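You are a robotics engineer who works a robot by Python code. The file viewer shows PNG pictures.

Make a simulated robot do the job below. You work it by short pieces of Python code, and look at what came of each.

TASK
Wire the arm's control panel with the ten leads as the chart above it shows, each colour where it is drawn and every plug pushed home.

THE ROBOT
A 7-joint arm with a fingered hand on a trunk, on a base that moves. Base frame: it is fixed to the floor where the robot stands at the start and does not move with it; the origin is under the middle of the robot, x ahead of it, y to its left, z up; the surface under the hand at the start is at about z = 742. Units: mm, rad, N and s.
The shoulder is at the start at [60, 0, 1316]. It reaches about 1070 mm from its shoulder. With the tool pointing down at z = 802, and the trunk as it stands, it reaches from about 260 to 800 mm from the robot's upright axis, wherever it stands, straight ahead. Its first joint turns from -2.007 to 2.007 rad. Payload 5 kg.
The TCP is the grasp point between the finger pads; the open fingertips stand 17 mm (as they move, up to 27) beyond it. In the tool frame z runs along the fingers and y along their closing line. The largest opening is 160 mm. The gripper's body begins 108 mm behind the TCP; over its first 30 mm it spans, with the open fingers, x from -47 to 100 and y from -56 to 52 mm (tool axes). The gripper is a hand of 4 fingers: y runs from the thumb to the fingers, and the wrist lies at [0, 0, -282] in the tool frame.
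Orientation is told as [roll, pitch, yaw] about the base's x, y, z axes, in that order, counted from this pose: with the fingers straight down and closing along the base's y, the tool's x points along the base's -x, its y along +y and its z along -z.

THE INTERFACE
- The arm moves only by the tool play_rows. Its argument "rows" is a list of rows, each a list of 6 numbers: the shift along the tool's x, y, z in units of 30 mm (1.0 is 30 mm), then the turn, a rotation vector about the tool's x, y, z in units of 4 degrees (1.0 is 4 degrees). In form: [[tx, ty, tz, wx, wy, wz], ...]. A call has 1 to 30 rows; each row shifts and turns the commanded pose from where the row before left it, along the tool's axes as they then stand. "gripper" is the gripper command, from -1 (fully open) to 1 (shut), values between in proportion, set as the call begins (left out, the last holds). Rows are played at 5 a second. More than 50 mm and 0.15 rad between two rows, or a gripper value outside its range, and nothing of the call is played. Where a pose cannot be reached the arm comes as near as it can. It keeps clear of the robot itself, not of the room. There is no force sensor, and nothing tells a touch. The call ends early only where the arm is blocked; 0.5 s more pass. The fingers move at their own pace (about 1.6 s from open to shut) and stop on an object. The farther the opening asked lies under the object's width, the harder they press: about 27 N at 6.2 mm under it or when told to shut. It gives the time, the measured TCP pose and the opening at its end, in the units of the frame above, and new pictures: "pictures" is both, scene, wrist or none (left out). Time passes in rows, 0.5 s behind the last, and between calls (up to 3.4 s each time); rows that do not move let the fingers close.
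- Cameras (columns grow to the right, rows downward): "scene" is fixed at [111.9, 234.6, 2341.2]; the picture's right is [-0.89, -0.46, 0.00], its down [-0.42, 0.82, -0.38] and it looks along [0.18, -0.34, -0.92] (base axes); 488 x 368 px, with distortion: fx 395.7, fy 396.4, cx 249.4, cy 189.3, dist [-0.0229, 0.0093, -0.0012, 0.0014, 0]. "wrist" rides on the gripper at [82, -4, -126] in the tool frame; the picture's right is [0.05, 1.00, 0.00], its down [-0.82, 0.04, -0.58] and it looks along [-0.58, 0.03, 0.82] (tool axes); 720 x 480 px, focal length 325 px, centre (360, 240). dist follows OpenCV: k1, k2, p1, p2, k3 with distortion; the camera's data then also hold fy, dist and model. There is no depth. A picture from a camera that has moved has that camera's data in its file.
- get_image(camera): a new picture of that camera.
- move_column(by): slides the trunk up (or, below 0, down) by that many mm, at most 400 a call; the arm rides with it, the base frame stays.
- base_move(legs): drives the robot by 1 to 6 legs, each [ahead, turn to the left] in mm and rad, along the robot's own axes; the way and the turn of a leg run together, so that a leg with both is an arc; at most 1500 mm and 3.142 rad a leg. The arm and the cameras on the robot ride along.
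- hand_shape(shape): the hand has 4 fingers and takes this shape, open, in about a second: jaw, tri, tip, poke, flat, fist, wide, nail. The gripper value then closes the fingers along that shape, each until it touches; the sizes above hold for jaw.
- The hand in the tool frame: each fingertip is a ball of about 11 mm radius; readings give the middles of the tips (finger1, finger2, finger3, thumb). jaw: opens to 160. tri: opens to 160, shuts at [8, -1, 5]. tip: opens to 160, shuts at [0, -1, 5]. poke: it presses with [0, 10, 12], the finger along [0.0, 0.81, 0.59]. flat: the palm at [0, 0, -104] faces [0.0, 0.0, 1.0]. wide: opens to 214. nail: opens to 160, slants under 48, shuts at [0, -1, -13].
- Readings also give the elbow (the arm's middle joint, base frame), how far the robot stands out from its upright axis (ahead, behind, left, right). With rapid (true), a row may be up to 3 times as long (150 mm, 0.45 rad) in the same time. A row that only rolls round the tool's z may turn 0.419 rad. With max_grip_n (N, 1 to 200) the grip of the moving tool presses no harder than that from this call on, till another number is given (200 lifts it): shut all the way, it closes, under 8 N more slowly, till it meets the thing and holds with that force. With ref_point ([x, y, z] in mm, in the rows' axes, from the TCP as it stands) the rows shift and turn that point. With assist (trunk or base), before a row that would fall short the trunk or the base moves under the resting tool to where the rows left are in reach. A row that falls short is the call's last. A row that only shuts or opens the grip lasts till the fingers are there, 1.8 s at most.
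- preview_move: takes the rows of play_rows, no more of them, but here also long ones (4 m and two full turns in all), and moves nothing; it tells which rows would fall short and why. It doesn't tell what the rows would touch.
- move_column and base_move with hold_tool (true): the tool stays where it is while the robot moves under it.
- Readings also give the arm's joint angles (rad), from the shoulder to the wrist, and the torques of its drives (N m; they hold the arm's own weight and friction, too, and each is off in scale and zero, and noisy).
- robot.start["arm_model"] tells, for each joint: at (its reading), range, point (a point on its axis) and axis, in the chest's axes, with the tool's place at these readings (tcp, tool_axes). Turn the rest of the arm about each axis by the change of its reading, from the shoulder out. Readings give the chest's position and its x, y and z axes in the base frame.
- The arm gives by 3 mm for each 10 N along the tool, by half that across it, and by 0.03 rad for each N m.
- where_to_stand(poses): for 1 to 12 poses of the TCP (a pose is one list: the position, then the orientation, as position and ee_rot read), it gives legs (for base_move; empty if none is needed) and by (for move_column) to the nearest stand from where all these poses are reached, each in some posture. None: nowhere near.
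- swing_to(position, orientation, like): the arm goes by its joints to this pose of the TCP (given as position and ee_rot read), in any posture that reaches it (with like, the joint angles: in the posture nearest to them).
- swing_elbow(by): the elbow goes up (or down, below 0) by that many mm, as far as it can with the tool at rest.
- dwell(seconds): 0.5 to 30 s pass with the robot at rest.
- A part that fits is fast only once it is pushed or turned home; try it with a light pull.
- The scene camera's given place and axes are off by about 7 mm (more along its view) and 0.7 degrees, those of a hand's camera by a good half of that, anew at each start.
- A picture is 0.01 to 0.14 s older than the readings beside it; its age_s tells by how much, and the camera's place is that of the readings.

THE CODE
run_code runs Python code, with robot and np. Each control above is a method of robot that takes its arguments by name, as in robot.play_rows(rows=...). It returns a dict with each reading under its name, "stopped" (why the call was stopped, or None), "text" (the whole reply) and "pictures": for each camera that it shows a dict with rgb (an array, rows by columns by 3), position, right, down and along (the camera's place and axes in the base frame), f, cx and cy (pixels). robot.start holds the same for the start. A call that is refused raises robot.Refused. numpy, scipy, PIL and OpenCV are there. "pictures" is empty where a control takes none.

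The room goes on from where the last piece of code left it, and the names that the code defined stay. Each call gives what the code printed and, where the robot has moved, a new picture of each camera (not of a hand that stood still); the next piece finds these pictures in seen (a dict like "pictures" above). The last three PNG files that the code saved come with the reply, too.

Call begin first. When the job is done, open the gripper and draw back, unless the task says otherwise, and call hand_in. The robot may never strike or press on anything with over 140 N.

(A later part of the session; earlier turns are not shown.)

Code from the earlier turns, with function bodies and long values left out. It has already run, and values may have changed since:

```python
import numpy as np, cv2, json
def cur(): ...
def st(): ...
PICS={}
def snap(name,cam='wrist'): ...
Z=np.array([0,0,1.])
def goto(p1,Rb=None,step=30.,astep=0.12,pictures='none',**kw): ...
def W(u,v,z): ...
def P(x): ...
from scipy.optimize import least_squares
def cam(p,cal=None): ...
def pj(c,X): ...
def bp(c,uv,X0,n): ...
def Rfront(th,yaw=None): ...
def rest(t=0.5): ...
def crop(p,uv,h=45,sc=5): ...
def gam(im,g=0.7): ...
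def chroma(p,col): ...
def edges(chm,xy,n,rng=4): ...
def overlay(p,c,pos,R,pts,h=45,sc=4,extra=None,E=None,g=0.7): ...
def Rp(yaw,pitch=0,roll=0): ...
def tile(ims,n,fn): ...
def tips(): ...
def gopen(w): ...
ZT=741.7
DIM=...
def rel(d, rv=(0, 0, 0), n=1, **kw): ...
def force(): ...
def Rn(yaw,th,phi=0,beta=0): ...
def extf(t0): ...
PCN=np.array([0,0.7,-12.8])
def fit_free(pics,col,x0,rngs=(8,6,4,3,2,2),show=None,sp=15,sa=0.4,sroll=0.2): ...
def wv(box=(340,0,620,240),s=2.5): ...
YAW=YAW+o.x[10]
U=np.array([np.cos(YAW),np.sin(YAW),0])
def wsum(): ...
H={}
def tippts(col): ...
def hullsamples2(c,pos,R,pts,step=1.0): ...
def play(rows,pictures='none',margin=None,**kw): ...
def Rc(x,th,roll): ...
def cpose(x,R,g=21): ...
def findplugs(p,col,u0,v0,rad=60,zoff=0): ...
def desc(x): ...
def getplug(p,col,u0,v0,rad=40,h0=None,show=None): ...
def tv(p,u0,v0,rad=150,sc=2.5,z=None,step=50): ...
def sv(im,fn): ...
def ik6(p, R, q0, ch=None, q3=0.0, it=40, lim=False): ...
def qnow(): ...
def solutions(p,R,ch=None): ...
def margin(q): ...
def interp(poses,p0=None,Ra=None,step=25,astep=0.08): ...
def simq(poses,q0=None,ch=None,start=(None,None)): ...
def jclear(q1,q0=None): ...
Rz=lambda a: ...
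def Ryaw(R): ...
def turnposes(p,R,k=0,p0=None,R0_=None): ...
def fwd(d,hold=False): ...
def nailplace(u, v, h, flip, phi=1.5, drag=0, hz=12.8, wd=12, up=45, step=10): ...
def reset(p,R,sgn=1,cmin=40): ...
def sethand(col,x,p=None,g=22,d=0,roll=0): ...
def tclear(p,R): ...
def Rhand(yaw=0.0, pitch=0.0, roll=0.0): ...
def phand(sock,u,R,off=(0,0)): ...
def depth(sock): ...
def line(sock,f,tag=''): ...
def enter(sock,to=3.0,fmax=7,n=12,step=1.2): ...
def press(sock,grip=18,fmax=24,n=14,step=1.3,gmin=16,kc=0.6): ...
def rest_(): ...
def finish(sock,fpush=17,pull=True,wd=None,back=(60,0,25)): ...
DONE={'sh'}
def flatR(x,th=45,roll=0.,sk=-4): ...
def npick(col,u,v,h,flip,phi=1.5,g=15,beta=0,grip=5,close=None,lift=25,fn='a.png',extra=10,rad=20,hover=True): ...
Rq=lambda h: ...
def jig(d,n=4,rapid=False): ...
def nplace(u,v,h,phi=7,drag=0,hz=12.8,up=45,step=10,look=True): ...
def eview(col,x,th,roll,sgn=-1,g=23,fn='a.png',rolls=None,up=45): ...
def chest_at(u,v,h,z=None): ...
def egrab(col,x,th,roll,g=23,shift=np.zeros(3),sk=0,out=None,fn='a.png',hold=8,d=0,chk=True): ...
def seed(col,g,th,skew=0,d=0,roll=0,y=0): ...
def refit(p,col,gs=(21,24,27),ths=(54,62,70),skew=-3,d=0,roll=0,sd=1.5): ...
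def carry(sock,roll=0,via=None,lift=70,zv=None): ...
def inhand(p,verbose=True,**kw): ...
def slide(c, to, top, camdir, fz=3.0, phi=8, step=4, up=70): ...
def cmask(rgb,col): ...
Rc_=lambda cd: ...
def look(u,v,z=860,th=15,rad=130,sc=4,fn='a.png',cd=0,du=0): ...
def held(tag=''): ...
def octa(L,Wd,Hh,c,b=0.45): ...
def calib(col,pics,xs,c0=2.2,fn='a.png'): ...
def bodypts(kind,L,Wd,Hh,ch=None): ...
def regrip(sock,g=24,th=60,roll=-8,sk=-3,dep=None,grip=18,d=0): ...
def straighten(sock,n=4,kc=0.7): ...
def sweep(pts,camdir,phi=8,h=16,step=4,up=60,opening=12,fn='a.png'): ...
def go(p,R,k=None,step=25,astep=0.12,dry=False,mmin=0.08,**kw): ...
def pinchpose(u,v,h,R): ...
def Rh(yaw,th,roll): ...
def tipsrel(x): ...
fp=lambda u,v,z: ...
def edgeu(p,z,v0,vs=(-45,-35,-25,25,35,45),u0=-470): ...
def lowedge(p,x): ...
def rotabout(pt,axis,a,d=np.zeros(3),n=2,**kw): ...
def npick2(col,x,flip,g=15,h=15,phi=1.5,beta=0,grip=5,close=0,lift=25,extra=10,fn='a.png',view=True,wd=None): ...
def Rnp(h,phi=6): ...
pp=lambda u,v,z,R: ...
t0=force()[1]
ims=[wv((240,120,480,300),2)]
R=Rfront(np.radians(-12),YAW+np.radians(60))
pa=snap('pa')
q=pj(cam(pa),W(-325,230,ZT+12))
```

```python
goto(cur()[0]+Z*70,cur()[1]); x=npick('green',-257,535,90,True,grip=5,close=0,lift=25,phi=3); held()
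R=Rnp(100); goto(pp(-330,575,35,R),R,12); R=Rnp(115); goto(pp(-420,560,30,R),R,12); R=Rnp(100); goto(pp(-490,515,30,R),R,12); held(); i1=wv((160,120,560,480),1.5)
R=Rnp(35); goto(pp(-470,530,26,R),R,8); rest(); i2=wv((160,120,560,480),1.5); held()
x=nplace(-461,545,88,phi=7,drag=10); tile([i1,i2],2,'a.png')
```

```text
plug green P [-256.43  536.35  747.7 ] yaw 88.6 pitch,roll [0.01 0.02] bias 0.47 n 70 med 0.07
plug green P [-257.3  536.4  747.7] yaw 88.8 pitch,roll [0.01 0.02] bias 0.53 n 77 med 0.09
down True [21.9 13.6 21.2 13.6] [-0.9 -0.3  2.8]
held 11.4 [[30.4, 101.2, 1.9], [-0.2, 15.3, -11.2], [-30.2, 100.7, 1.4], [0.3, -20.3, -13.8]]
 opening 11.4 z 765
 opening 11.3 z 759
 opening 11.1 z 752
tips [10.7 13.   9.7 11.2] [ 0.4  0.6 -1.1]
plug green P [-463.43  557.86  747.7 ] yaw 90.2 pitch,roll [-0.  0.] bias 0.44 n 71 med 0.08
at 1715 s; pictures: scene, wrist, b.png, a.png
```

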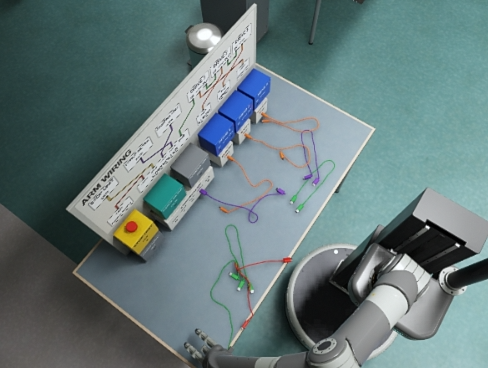

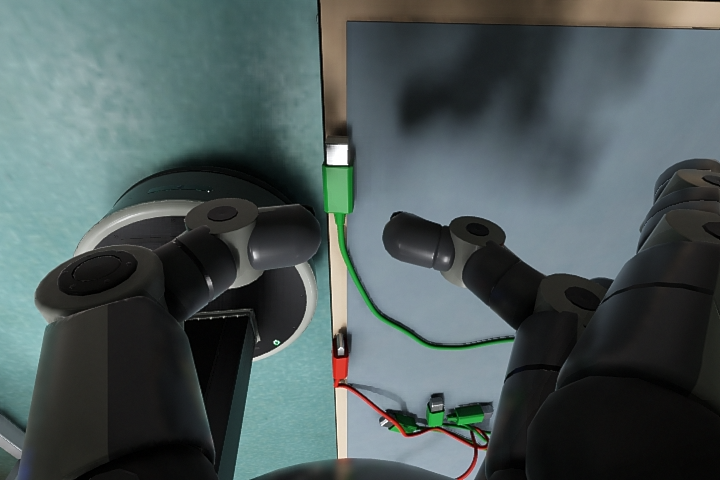

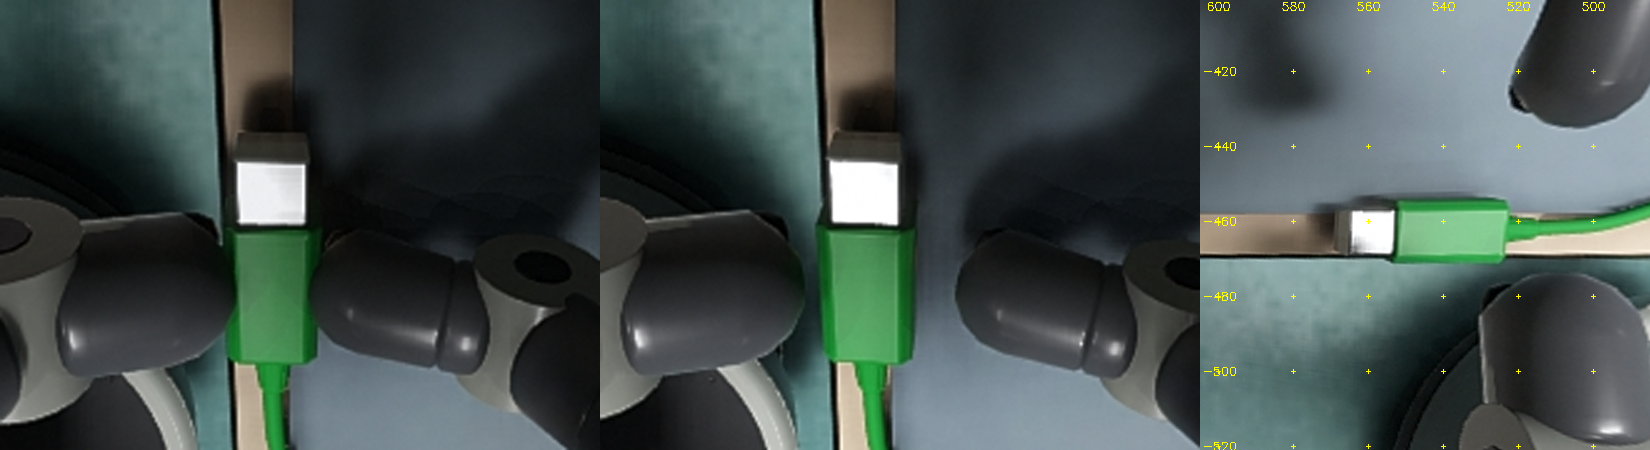

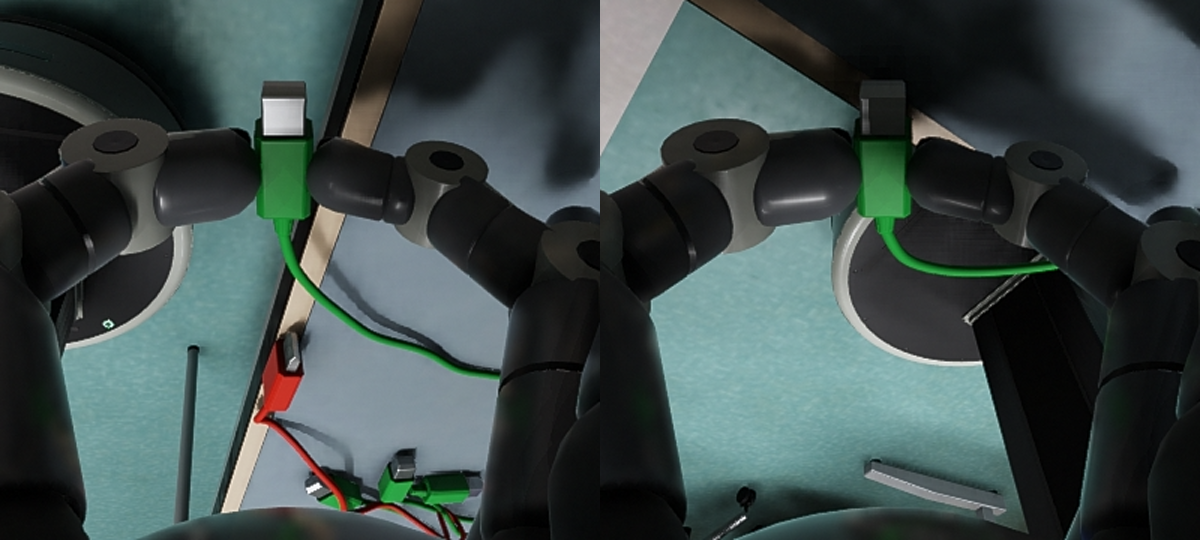

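```python
xg=x.copy(); pg0=PICS['pl']
rel(Z*120,n=5); reset(W(-440,500,980),Rh(90,58,-20),-1)
xg2,pics=eview('green',xg,58,-9,rolls=(-42,-9)); st()
```

```text
to [ 0.91  0.51  0.    2.36 -0.48 -1.01  1.61] clear (np.float64(130.0), array([-459.,  472.,  889.]), array([-330.,  546.,  980.]))
pos [217.8, 273.3, 980.5] rot [0.658, 0.918, -1.207] open 24.5 q [0.934, 0.504, 0.031, 2.363, -0.482, -0.99, 1.593] t 1721.3
plug green P [-463.09  557.11  747.22] yaw 91.0 pitch,roll [ 0.96 -3.5 ] n 121 med 0.11 sd [0.12 0.21 0.23] [0.4  0.91 0.78]
pos [193.4, 305.4, 800.6] rot [0.348, 0.986, -1.457] open 31.0 q [0.922, 0.995, 0.075, 2.149, -0.372, -1.157, 1.607] t 1731.3
at 1731 s; pictures: scene, wrist, a.png
```

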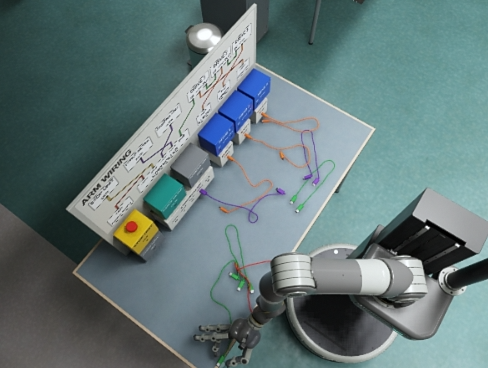

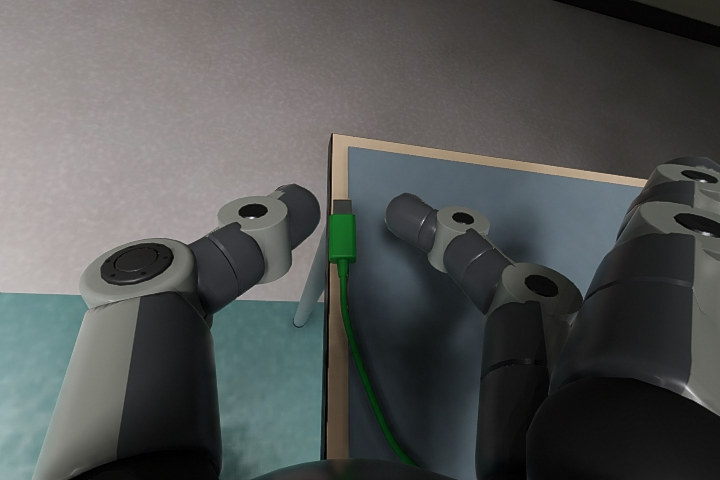

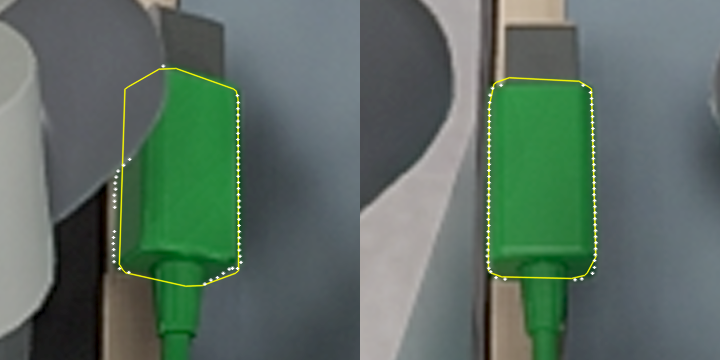

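```python
x0=xg2.copy(); x0[4:]=0; vs=[pics[1]]
play([[0]*6]*2,gripper=gopen(60))
for th,rl in ((58,-50),(40,-70)):
    R=Rc(x0,th,rl); goto(cpose(x0,R,23)+Rp(x0[3],0,np.radians(rl))[:,2]*38+Z*8,R,15); rest(); vs.append(snap('cv%d'%len(vs)))
par=calib('green',vs+[PICS['np'] if False else pg0],[xg2]*3+[xg],fn='a.png')
```

```text
green L,W,H,c [27.01 15.38 13.3   1.95] med 0.1262906228939842
at 1736 s; pictures: scene, wrist, a.png
```

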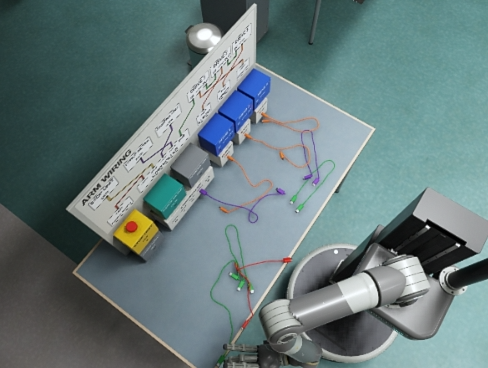

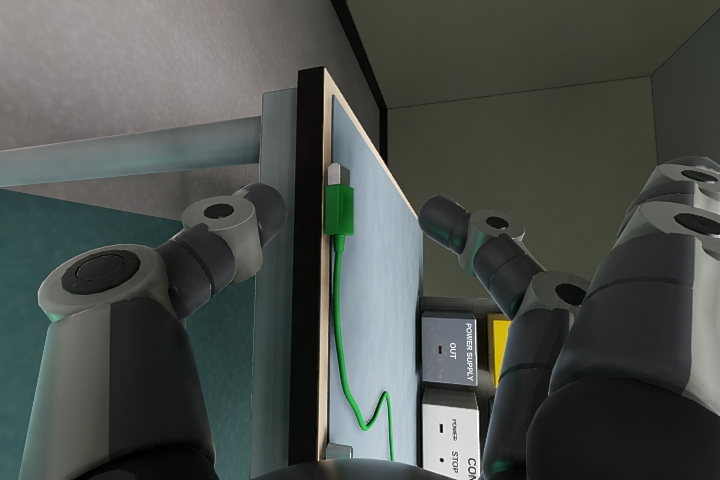

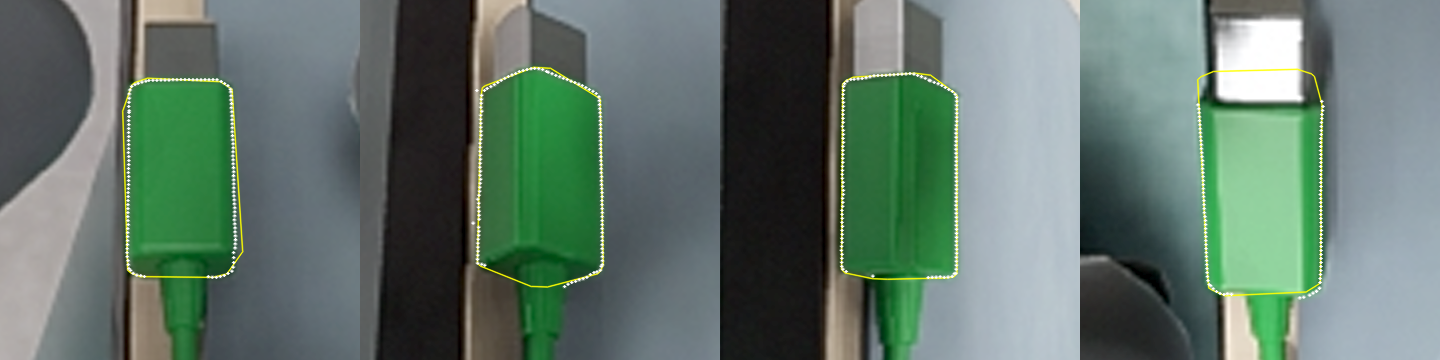

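```python
def calib2(col,pics,x,fn='a.png'):
    d=DIM[col]; n=len(pics); par=np.r_[d[2],d[3]+1,2.0,x,np.zeros(3*n)]
    def mod(par,i): return par[3:6]+par[9+3*i:12+3*i],Rp(*par[6:9]),octa(28,*par[:3])
    for rng in (4,3,2,2,2):
        D=[]
        for i,p in enumerate(pics):
            pos,R,pts=mod(par,i); c=cam(p); a,b,t,nn,xy=hullsamples2(c,pos,R,pts); e,ok=edges(chroma(p,col),xy,nn,rng); X=pts[a]*(1-t)+pts[b]*t
            ok&=~((X[:,0]<-26)&(np.abs(X[:,1])<4.5)); D.append((c,a[ok],b[ok],t[ok],nn[ok],e[ok]))
        def res(par):
            r=[]
            for i,(c,a,b,t,nn,e) in enumerate(D):
                pos,R,pts=mod(par,i); q=pj(c,pos+pts@R.T); r.append((((q[a]*(1-t)+q[b]*t-e)*nn).sum(1)-.15)/0.4)
            return np.r_[np.concatenate(r),par[9:]/0.7,par[7:9]/0.01,(par[2]-2)/.1]
        o=least_squares(res,par,loss='soft_l1',x_scale='jac'); par=o.x
    print(col,'W,H,c',par[:3].round(2),P(par[3:6]),'med',np.median(np.abs(o.fun))*.4,par[9:].round(1))
    tile([overlay(p,cam(p),*mod(par,i),E=D[i][5],extra=[mod(par,i)[0]+tippts(col)@mod(par,i)[1].T],sc=5) for i,p in enumerate(pics)],len(pics),fn); return par
par=calib2('green',vs,x0)
```

```text
green W,H,c [15.88 12.96  1.84] [-461.85  557.65  745.41] med 0.0743002054204419 [-0.7  0.2 -1.  -0.2  0.1  0.3  2.7 -0.3  0.3]
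at 1736 s; pictures: a.png
```

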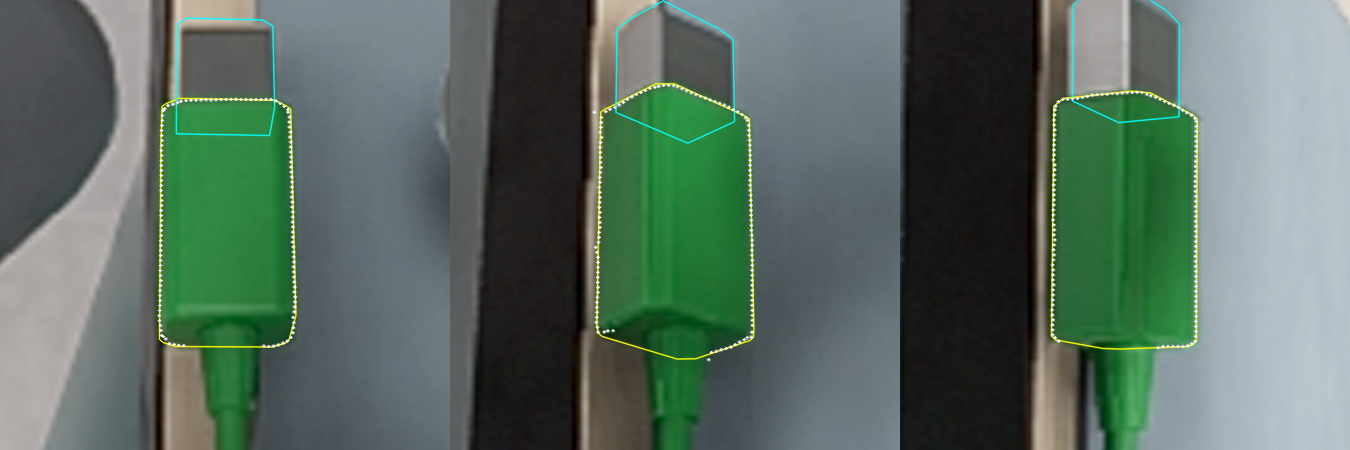

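```python
DIM['green']=('box',28,16,13,12)
R=Rc(x0,58,-9); play([[0]*6]*2,gripper=gopen(30),max_grip_n=3); goto(cur()[0]+Z*25,cur()[1]); goto(cpose(x0,R,23)+Z*36,R,15); rest(); pv=snap('pv')
xg3=fit_free([vs[1],pv],'green',x0,rngs=(6,4,3,2,2),sroll=0.02,sa=0.1); xg3[4:]=0
egrab('green',xg3,58,-9,g=23.5,shift=Z*2.5,sk=-3)
```

```text
plug green P [-463.44  557.6   746.96] yaw 90.4 pitch,roll [ -0.03 -10.5 ] n 144 med 0.16 sd [0.1  0.22 0.19] [0.33 0.62 0.52]
table clearance [ 36.  69.  21.  58.   6. -10.  14.  56.  29.  27.]
tips [64.1 12.9 18.3  4.3] [0.1 0.1 0.3]
14.8 [[30.8, 112.6, -6.1], [0.0, 15.8, 5.9], [-29.6, 112.3, -5.8], [0.1, -19.0, 3.5]] [1.3 0.5 2.4]
13.5 [[30.3, 109.0, -2.4], [0.0, 15.8, 5.9], [-29.5, 108.5, -1.7], [0.1, -19.0, 3.5]]
   in hand: g 19.9 d 3.7 th 58.1 skew -7.8 y -1.4 [140, 74, -0.43, 0.17]
at 1752 s; pictures: scene, wrist, a.png
```

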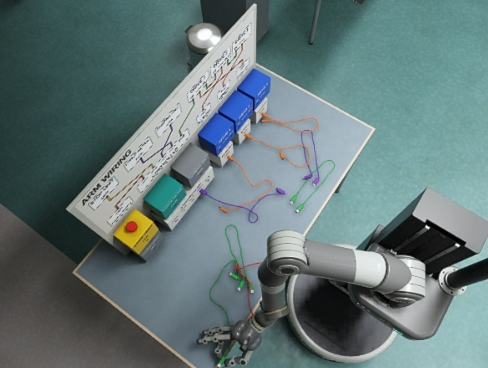

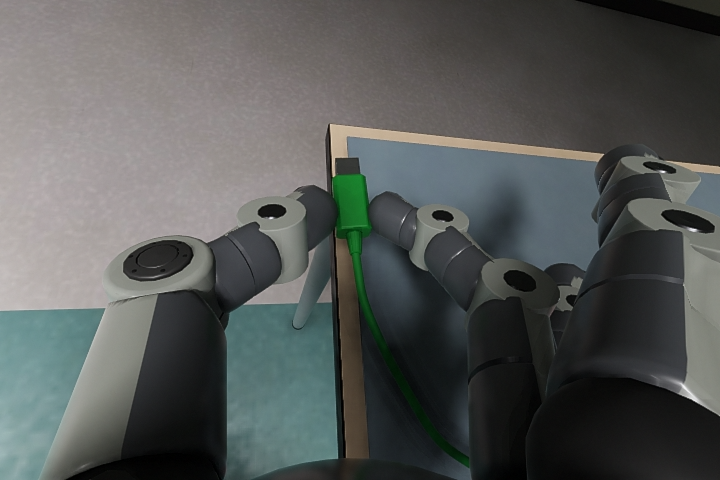

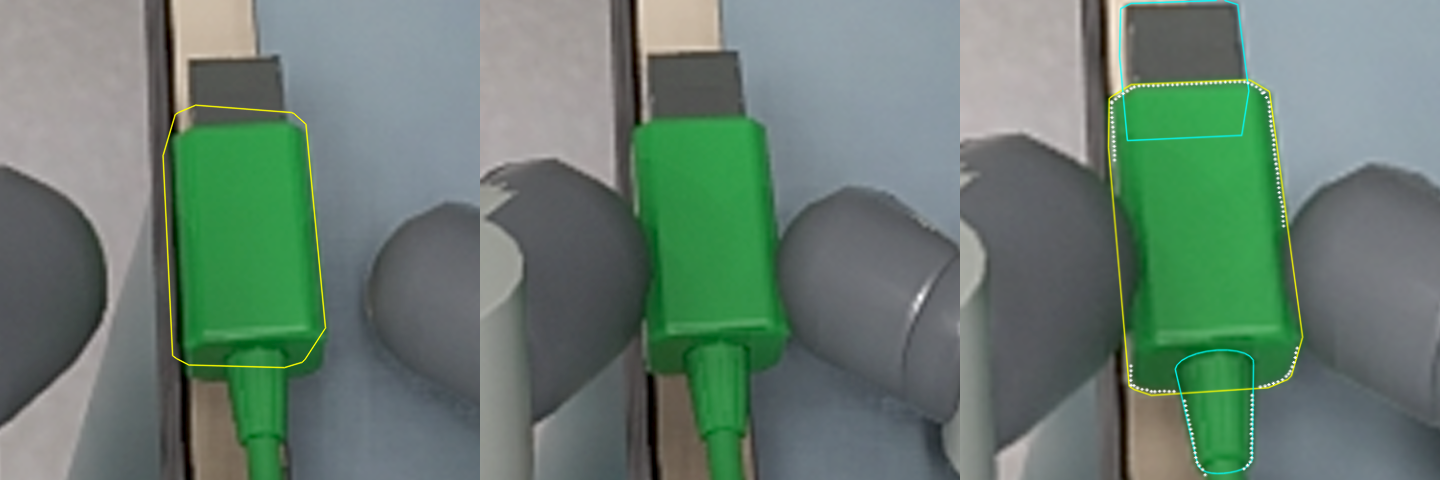

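```python
im=carry('bus',roll=0,via=[(-400,430,880,70),(-320,230,880,30)],lift=80); sv(im,'a.png')
```

```text
[(-40, {'q': array([ 1.29,  0.74,  0.12,  2.55,  0.44, -1.38,  1.83]), 'margin': np.float64(0.02), 'q6min': np.float64(1.12), 'err': np.float64(0.0)}), (320, {'q': array([ 1.16,  0.74,  0.  ,  2.55, -3.49, -4.91,  4.28]), 'margin': np.float64(-2.26), 'q6min': np.float64(0.97), 'err': np.float64(0.048)})]
preview: every row is in reach | fingertips at the last pose, as now bent (base frame): [[343.0, -109.0, 912.0], [312.0, -26.0, 879.0], [313.0, -119.0, 861.0], [301.0, 9.0, 878.0]]
[(-30, {'q': array([ 1.66,  0.85,  0.09,  2.29,  0.51, -1.21,  1.77]), 'margin': np.float64(0.03), 'q6min': np.float64(1.21), 'err': np.float64(0.001)}), (330, {'q': array([ 1.57,  0.85,  0.  ,  2.29, -3.3 , -5.09,  4.34]), 'margin': np.float64(-2.31), 'q6min': np.float64(1.08), 'err': np.float64(0.151)})]
preview: every row is in reach | fingertips at the last pose, as now bent (base frame): [[377.0, -360.0, 879.0], [392.0, -272.0, 846.0], [346.0, -354.0, 828.0], [400.0, -237.0, 846.0]]
   in hand: g 20.1 d 3.0 th 57.3 skew -5.4 y -1.3 [142, 78, -0.41, 0.13]
pos [529.9, -274.3, 794.0] rot [0.073, 1.002, 2.975] open 13.1 q [1.611, 1.072, 0.03, 1.805, 0.37, -0.866, 1.676] t 1767.5
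tip [-23.55  -0.43  -0.89] roll,up,left [-1.4 -2.1 -0.3] idle -44.5 k 29 | g 19.9 d 2.9 th 59.5 skew -5.4 y -1.0 [139, 76, -0.4, 0.12]
tip [-5.35 -0.73 -0.16] roll,up,left [-0.2 -0.7 -0.2] idle -27.1 k 35 | g 19.9 d 2.8 th 60.1 skew -5.3 y -1.0 [140, 76, -0.39, 0.14]
tip [-5.   -0.38 -0.62] roll,up,left [-0.3 -1.3 -0.3] idle -26.9 k 35 | g 20.0 d 2.7 th 60.7 skew -5.3 y -1.0 [140, 76, -0.37, 0.13]
tip [-4.25  0.39  0.4 ] roll,up,left [1.  0.3 0.4] idle -25.9 k 36 | g 19.9 d 2.8 th 60.2 skew -5.5 y -1.0 [139, 77, -0.37, 0.11]
tip [-4.99  0.29  0.03] roll,up,left [-0.1  0.2  0.2] idle -26.5 k 36 | g 19.9 d 2.8 th 60.3 skew -5.3 y -1.0 [140, 77, -0.38, 0.12]
at 1770 s; pictures: scene, wrist, a.png
```

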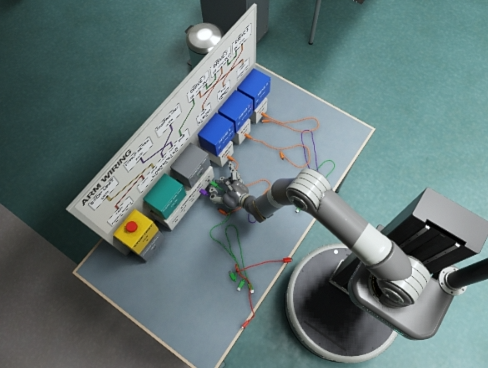

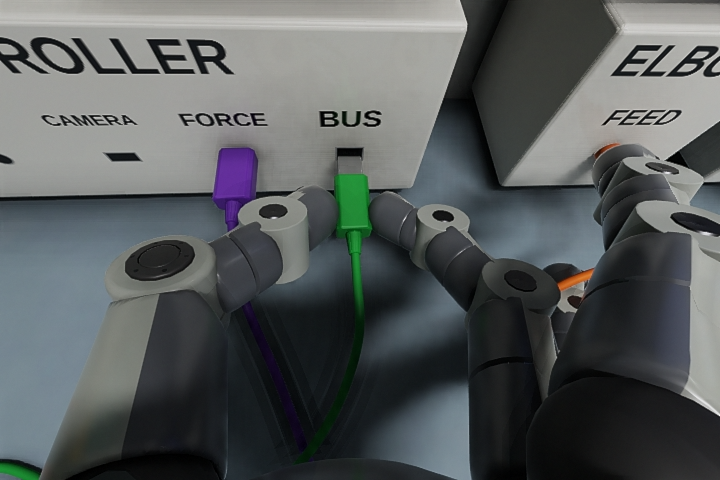

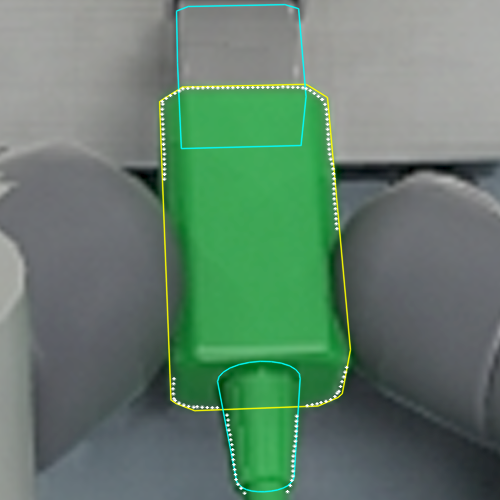

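```python
enter('bus')
```

```text
dep -4.1 e [-3.7 -0.5 -0.4] ang [-0.3  0.4  0.2] idle -25 F [-0.2 -0.2  0. ] | g 20.0 d 2.9 th 60.1 skew -5.2 y -1.0 [140,  0.13
 dep -2.6 e [-2.4  0.3 -0.1] ang [-0.5  0.4  0.2] idle -24 F [ 0.7  0.4 -0.7] | g 19.9 d 2.8 th 60.1 skew -5.3 y -0.9 [139,  0.14
 dep -0.8 e [-0.8  0.3  0.1] ang [0.9 0.4 0.4] idle -22 F [ 0.5 -0.  -0.6] | g 20.0 d 2.9 th 60.1 skew -5.5 y -1.0 [139,  0.11
 dep -0.1 e [ 0.3  0.  -0.4] ang [-0.3  0.1  0.3] idle -21 F [ 2.7 -0.4 -2.7] | g 19.8 d 2.7 th 60.3 skew -5.4 y -1.0 [139,  0.15
 dep 0.6 e [ 0.8  0.  -0.5] ang [-0.1 -0.8 -0.1] idle -21 F [ 1.  -0.3 -2.2] | g 19.7 d 2.9 th 61.4 skew -4.9 y -0.9 [140,  0.13
 dep 0.7 e [ 0.8  0.  -0.4] ang [ 0.  -1.2 -0.1] idle -20 F [-1.4  0.1 -1.2] | g 19.7 d 2.9 th 61.6 skew -5.0 y -0.9 [138,  0.14
 dep 1.6 e [ 1.8  0.1 -0.3] ang [ 0.1 -0.  -1. ] idle -15 F [-2.7  0.4 -0.6] | g 19.3 d 3.1 th 60.4 skew -4.1 y -1.1 [136,  0.12
 dep 1.9 e [ 2.1  0.  -0.3] ang [-0.4  0.1 -0.6] idle -12 F [-3.   0.6 -1.3] | g 19.4 d 3.0 th 60.3 skew -4.3 y -1.2 [137,  0.1
 dep 2.3 e [ 2.7 -0.1 -0.7] ang [-0.2 -0.5 -0.5] idle -11 F [-4.5  0.5 -1. ] | g 19.3 d 3.1 th 60.9 skew -4.5 y -1.2 [134,  0.1
 dep 4.2 e [ 4.2 -0.1  0.2] ang [ 0.1  0.7 -0.8] idle -9 F [-3.4  0.3 -0.7] | g 19.3 d 3.1 th 59.7 skew -4.2 y -1.2 [136,  0.11
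at 1776 s; pictures: scene, wrist, a.png
```

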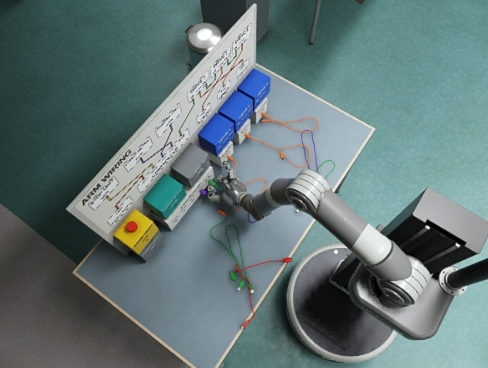

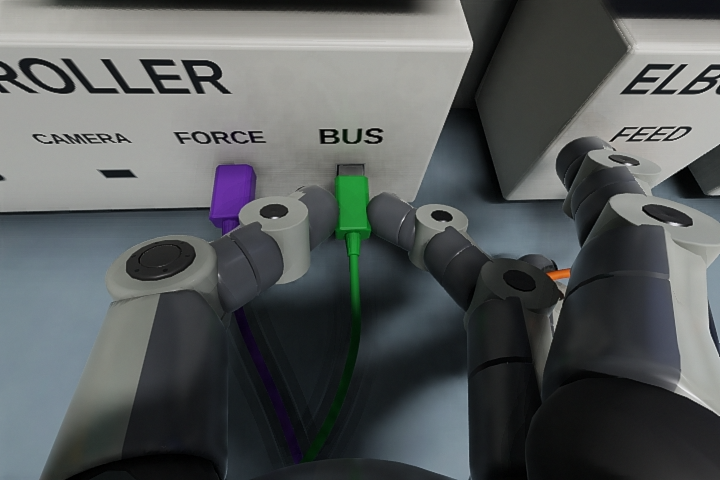

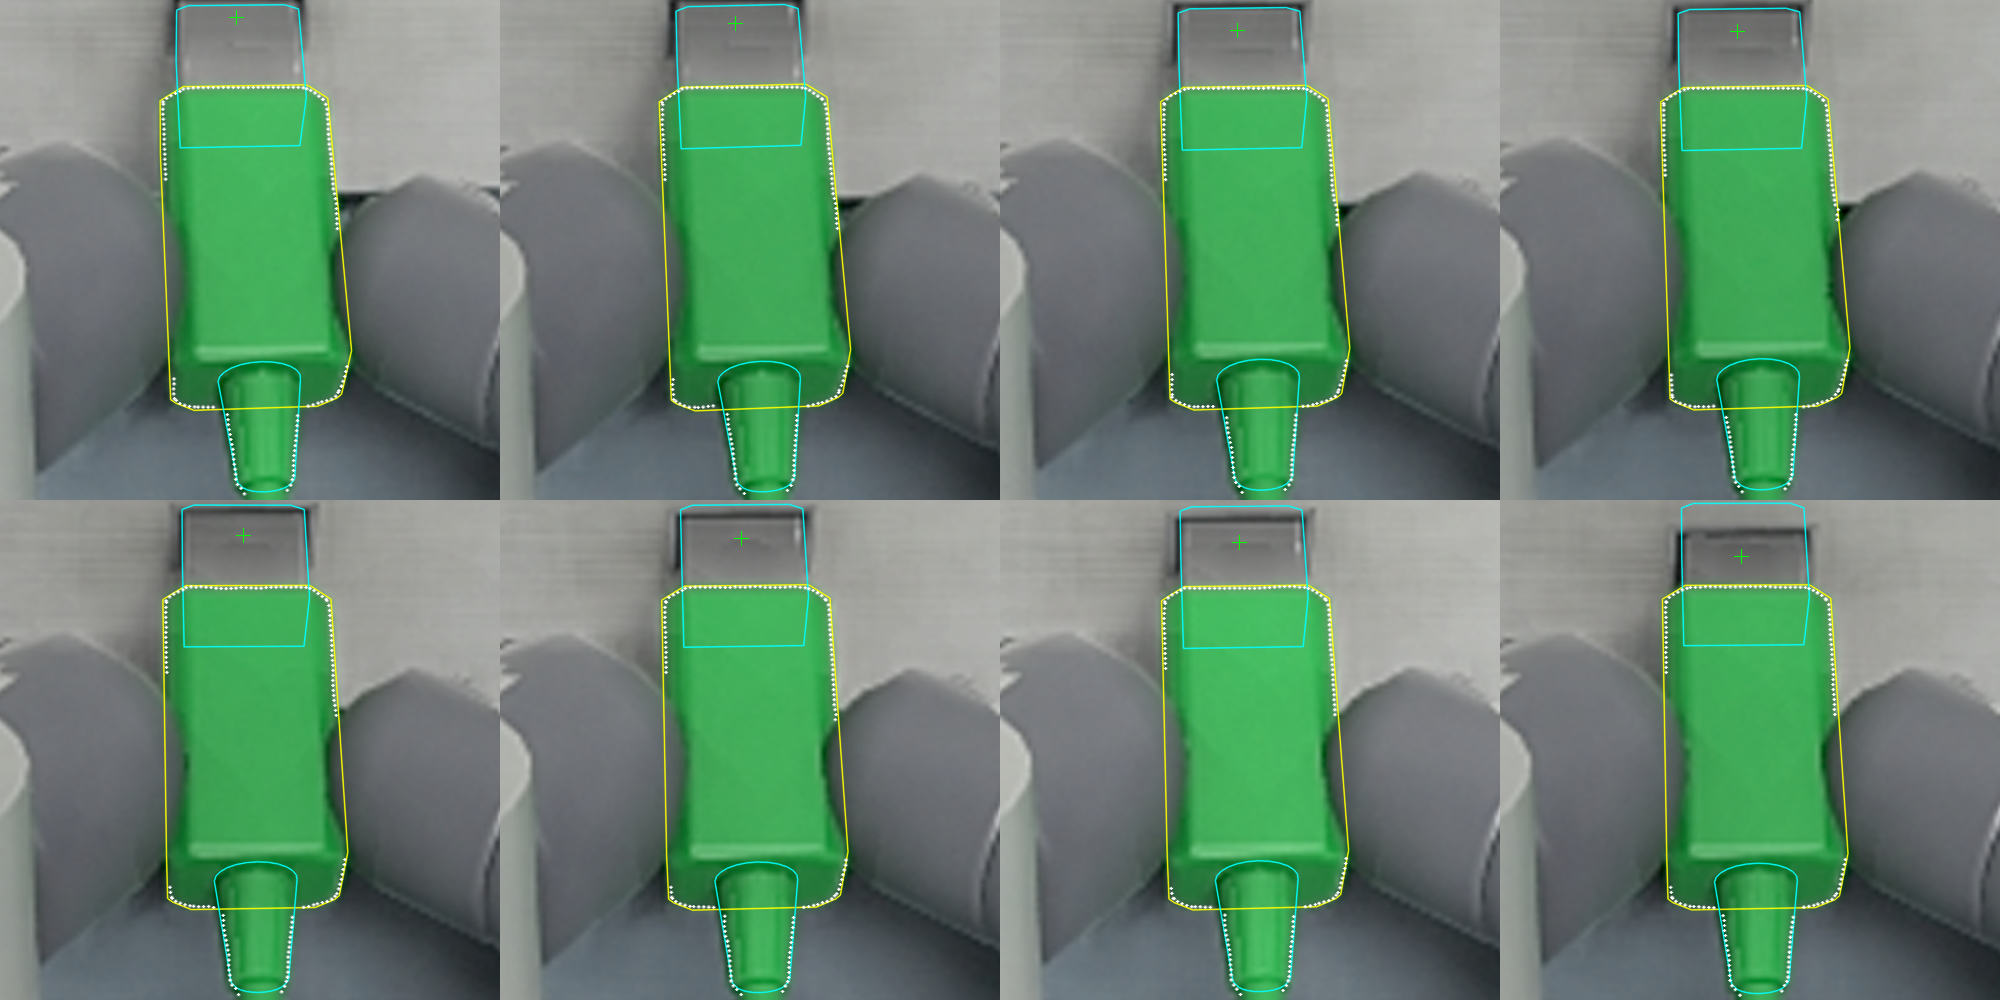

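```python
press('bus',gmin=15)
```

```text
grip dep 4.3 e [ 4.4 -0.1 -0.1] ang [ 0.1  0.3 -0.7] idle -11 F [-2.5  0.4 -0.8] | g 19.2 d 3.0 th 60.1 skew -4.3 y -1.1 [132,  0.1
 dep 4.7 e [ 4.7 -0.1 -0. ] ang [ 0.1 -0.1 -0.5] idle -10 F [-4.   0.6 -1. ] | g 19.0 d 3.0 th 60.5 skew -4.5 y -1.1 [131,  0.11
 dep 4.7 e [ 4.8 -0.1 -0.1] ang [ 0.1  0.4 -0.4] idle -10 F [-6.1 -0.2 -0.4] | g 19.0 d 3.0 th 59.9 skew -4.6 y -1.1 [133,  0.1
 dep 4.9 e [ 5.  -0.1 -0.1] ang [-0.1  0.5 -0.8] idle -10 F [-8.   1.3  0.6] | g 18.9 d 3.0 th 59.9 skew -4.3 y -1.0 [132,  0.1
 dep 5.9 e [ 6.  -0.2  0. ] ang [-0.4  0.5 -0.8] idle -9 F [-9.2  0.6  0.9] | g 18.7 d 3.2 th 59.8 skew -4.2 y -1.0 [132,  0.09
 dep 6.6 e [ 6.7 -0.2 -0.3] ang [-0.7 -0.9 -0.6] idle -8 F [-10.2   1.3  -0.2] | g 18.7 d 3.0 th 61.2 skew -4.4 y -1.0 [131,  0.13
 dep 6.9 e [ 6.9 -0.2  0. ] ang [-0.4  0.2 -0.6] idle -7 F [-14.4   0.9   2.6] | g 18.6 d 3.1 th 60.1 skew -4.4 y -1.0 [129,  0.11
 dep 7.1 e [ 7.2 -0.2 -0.1] ang [-0.3 -0.  -0.7] idle -7 F [-12.4   2.1   0.5] | g 18.6 d 3.1 th 60.3 skew -4.3 y -1.0 [130,  0.11
 dep 7.6 e [ 7.7 -0.2 -0. ] ang [-0.4  0.5 -0.7] idle -6 F [-13.    1.5   0.5] | g 18.4 d 3.2 th 59.7 skew -4.3 y -0.9 [128,  0.1
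 dep 11.5 e [11.5 -0.2  0. ] ang [-0.2  0.  -0. ] idle -2 F [-12.5   2.3   1.9] | g 18.7 d 3.2 th 60.2 skew -4.9 y -1.0 [133,  0.11
at 1781 s; pictures: scene, wrist, b.png
```

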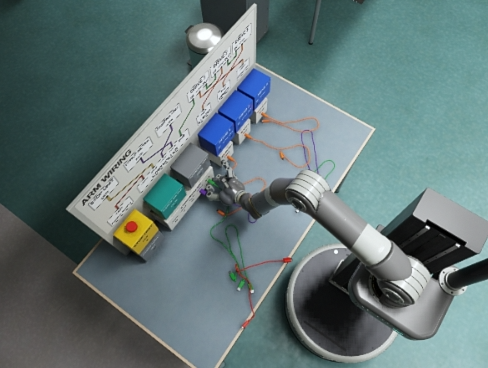

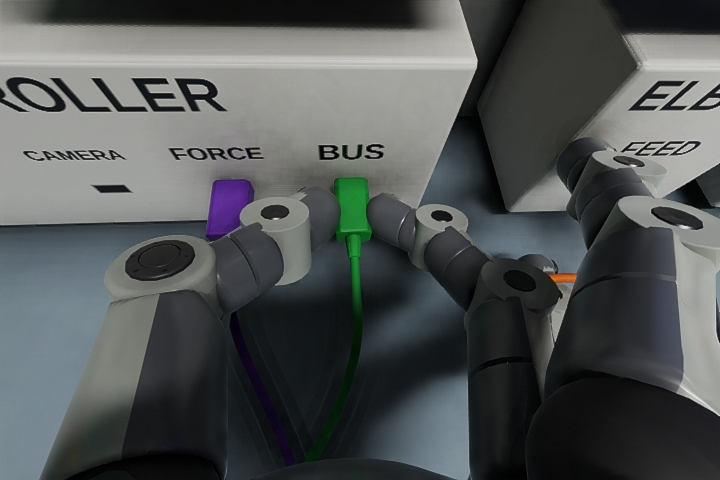

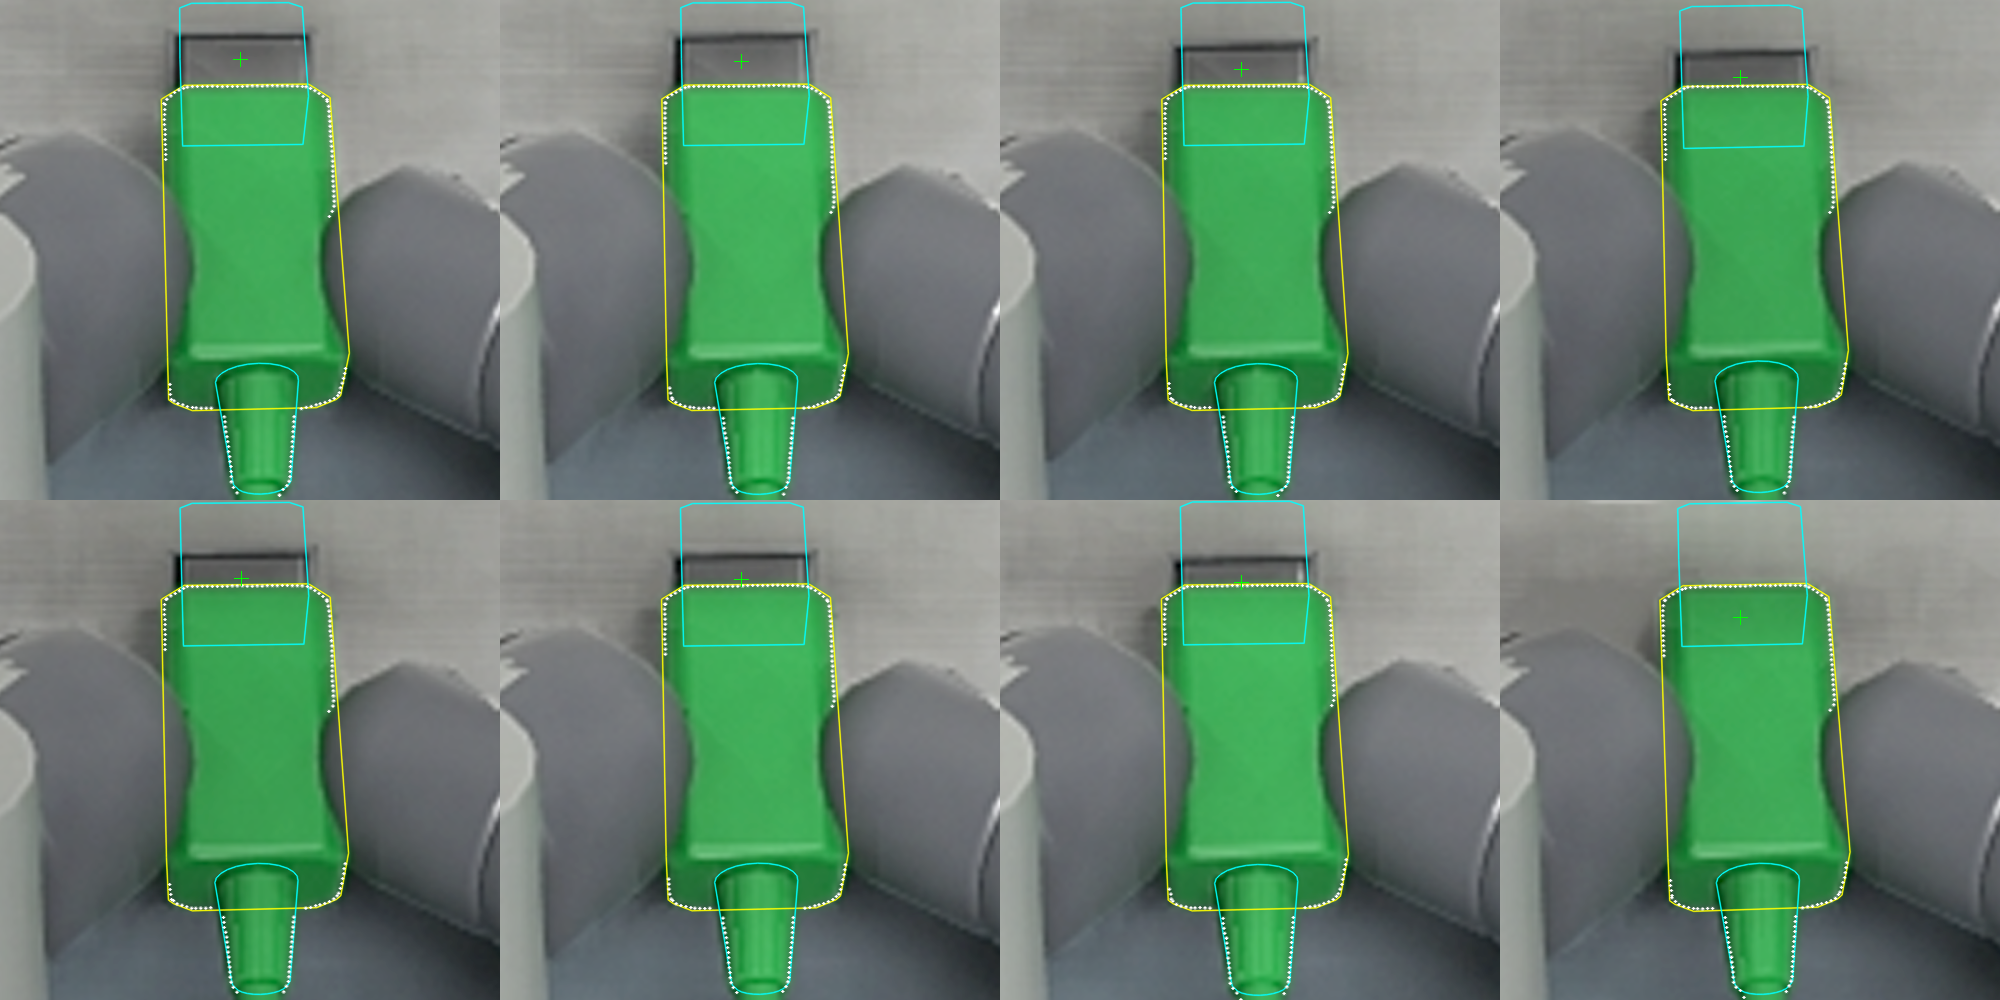

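```python
finish('bus',fpush=16); DONE.add('bus'); sv(wv((200,60,520,300),3),'a.png')
```

```text
push dep 11.5 e [11.6 -0.2 -0.2] ang [ 0.  -0.6  0. ] idle -2 F [-15.7   2.5   3.3] | g 18.7 d 3.2 th 60.8 skew -5.0 y -1.0 [131,  0.1
push dep 11.5 e [11.6 -0.3 -0.4] ang [-0.2 -0.9 -0. ] idle -2 F [-13.4   2.1   1.6] | g 18.5 d 3.2 th 61.2 skew -4.9 y -1.0 [130,  0.09
push dep 11.4 e [11.6 -0.3 -0.5] ang [-0.2 -1.2 -0. ] idle -2 F [-18.7   2.9   4. ] | g 18.6 d 3.2 th 61.4 skew -4.9 y -1.0 [130,  0.1
ease dep 11.7 e [11.5 -0.2  0.1] ang [ 0.3 -0.7  0.1] idle -3 F [-2.   1.7  0.3] | g 19.2 d 3.2 th 61.2 skew -5.0 y -1.2 [132,  0.13
pull dep 11.7 e [11.6 -0.2 -0.1] ang [-0.  -1.   0.1] idle -3 F [0.7 1.3 0.2] | g 19.2 d 3.2 th 61.6 skew -5.1 y -1.3 [133,  0.14
pull dep 11.7 e [11.5 -0.2  0.1] ang [-0.5 -0.9  0.1] idle -2 F [ 3.   1.5 -0.6] | g 19.4 d 3.1 th 61.4 skew -5.1 y -1.8 [139,  0.13
pull dep 11.6 e [11.5 -0.2 -0. ] ang [-0.3 -1.2  0.1] idle -3 F [4.2 1.6 0.5] | g 19.6 d 3.1 th 61.8 skew -5.1 y -1.9 [138,  0.14
re dep 11.6 e [11.5 -0.2 -0. ] ang [ 0.3 -0.9  0.2] idle -2 F [ 1.2  1.4 -1.6] | g 19.3 d 3.1 th 61.4 skew -5.1 y -2.0 [137,  0.09
re dep 11.7 e [11.6 -0.2  0.1] ang [ 0.3 -0.2  0.2] idle -2 F [-7.   1.2  2. ] | g 18.9 d 3.2 th 60.7 skew -5.2 y -1.8 [133,  0.11
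ease dep 11.7 e [11.6 -0.2  0.1] ang [ 0.2 -0.2  0.2] idle -2 F [-2.1  1.4  0.3] | g 18.8 d 3.2 th 60.6 skew -5.2 y -1.8 [134,  0.12
home depth 11.4 under pull 11.608240048187561
at 1790 s; pictures: scene, wrist, a.png
```

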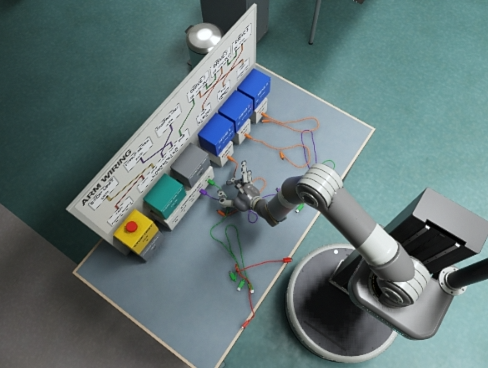

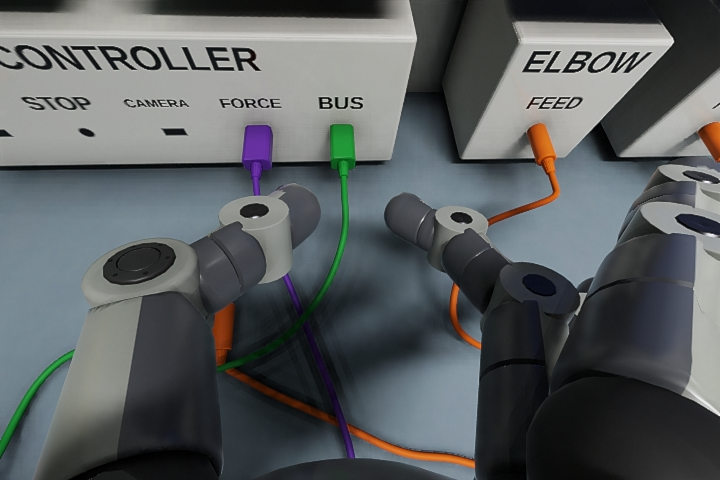

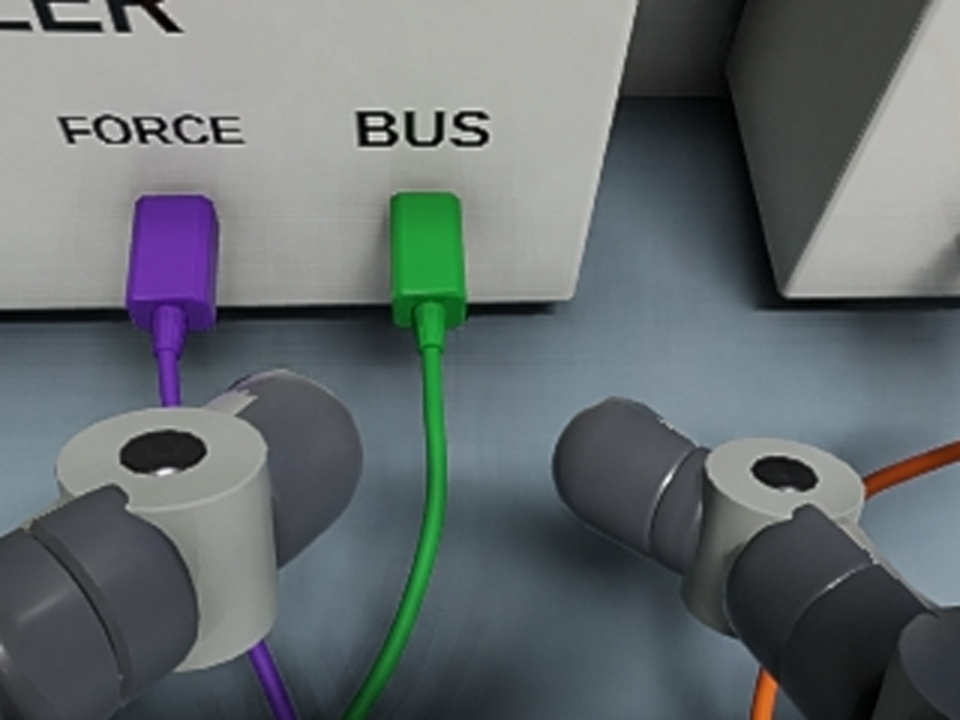

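```python
goto(W(-200,0,880),cur()[1]); go(W(-380,380,900),Rh(90,58,-12))
x=np.array([*W(-458,409,ZT+10.5),YAW+np.radians(91),0,np.radians(-72)])
x,pics=eview('red',x,58,-10,rolls=(-40,-10))
```

```text
[(0, {'q': array([ 1.13,  1.03,  0.01,  2.5 , -0.09, -1.81,  1.08]), 'margin': np.float64(0.06), 'q6min': np.float64(1.19), 'err': np.float64(0.0)})]
preview: every row is in reach | fingertips at the last pose, as now bent (base frame): [[237.0, 152.0, 954.0], [191.0, 162.0, 864.0], [265.0, 118.0, 913.0], [148.0, 168.0, 826.0]]
plug red P [-461.25  402.21  758.38] yaw 80.1 pitch,roll [  16.95 -112.62] n 84 med 0.28 sd [0.26 0.25 0.7 ] [0.46 1.39 3.08]
at 1801 s; pictures: scene, wrist, a.png
```

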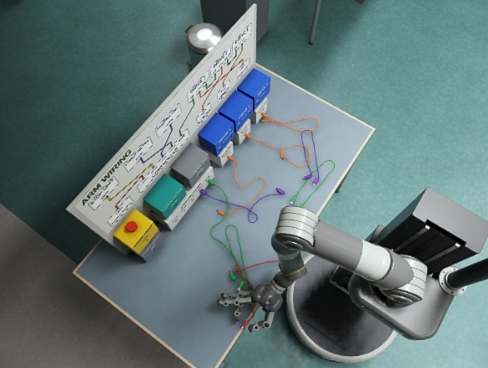

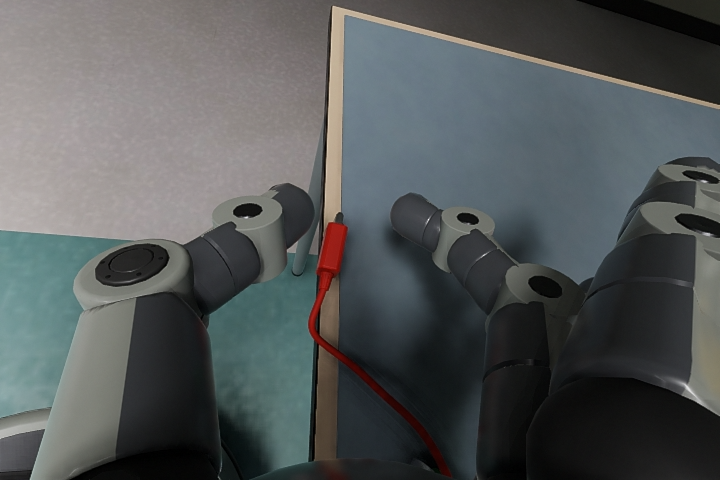

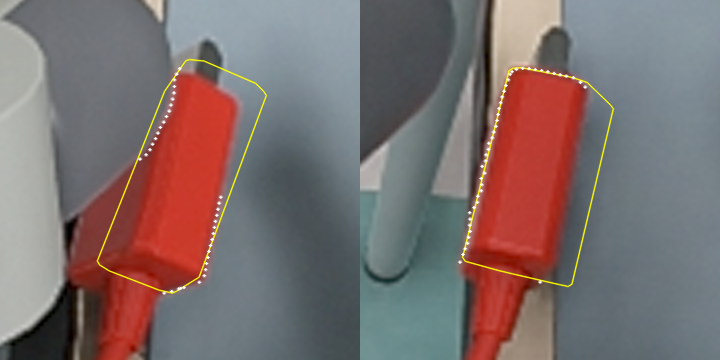

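```python
c=cam(pics[1]); e=bp(c,(337,226),W(0,0,ZT+17),Z); print(P(e))
x=np.array([e[0],e[1],ZT+9,YAW+np.radians(80),0,np.radians(-95)])
best=None
for du in (0,3,-3):
    y=fit_free([pics[1]],'red',x+np.r_[U*du,0,0,0],rngs=(6,4,3,2,2),sp=3,sa=0.1,sroll=0.1,show='a.png' if du==0 else None)
    if du==0: xr=y
```

```text
[-463.86  402.32  758.7 ]
plug red P [-462.39  405.34  746.38] yaw 80.1 pitch,roll [ -0.78 -91.19] n 80 med 0.15 sd [0.44 0.78 2.4 ] [0.38 3.16 0.64]
plug red P [-462.36  405.41  746.18] yaw 80.0 pitch,roll [ -0.95 -91.2 ] n 80 med 0.15 sd [0.42 0.75 2.31] [0.38 3.1  0.61]
plug red P [-462.39  405.34  746.35] yaw 80.0 pitch,roll [ -0.81 -91.17] n 80 med 0.15 sd [0.42 0.74 2.34] [0.37 3.06 0.61]
at 1801 s; pictures: a.png
```

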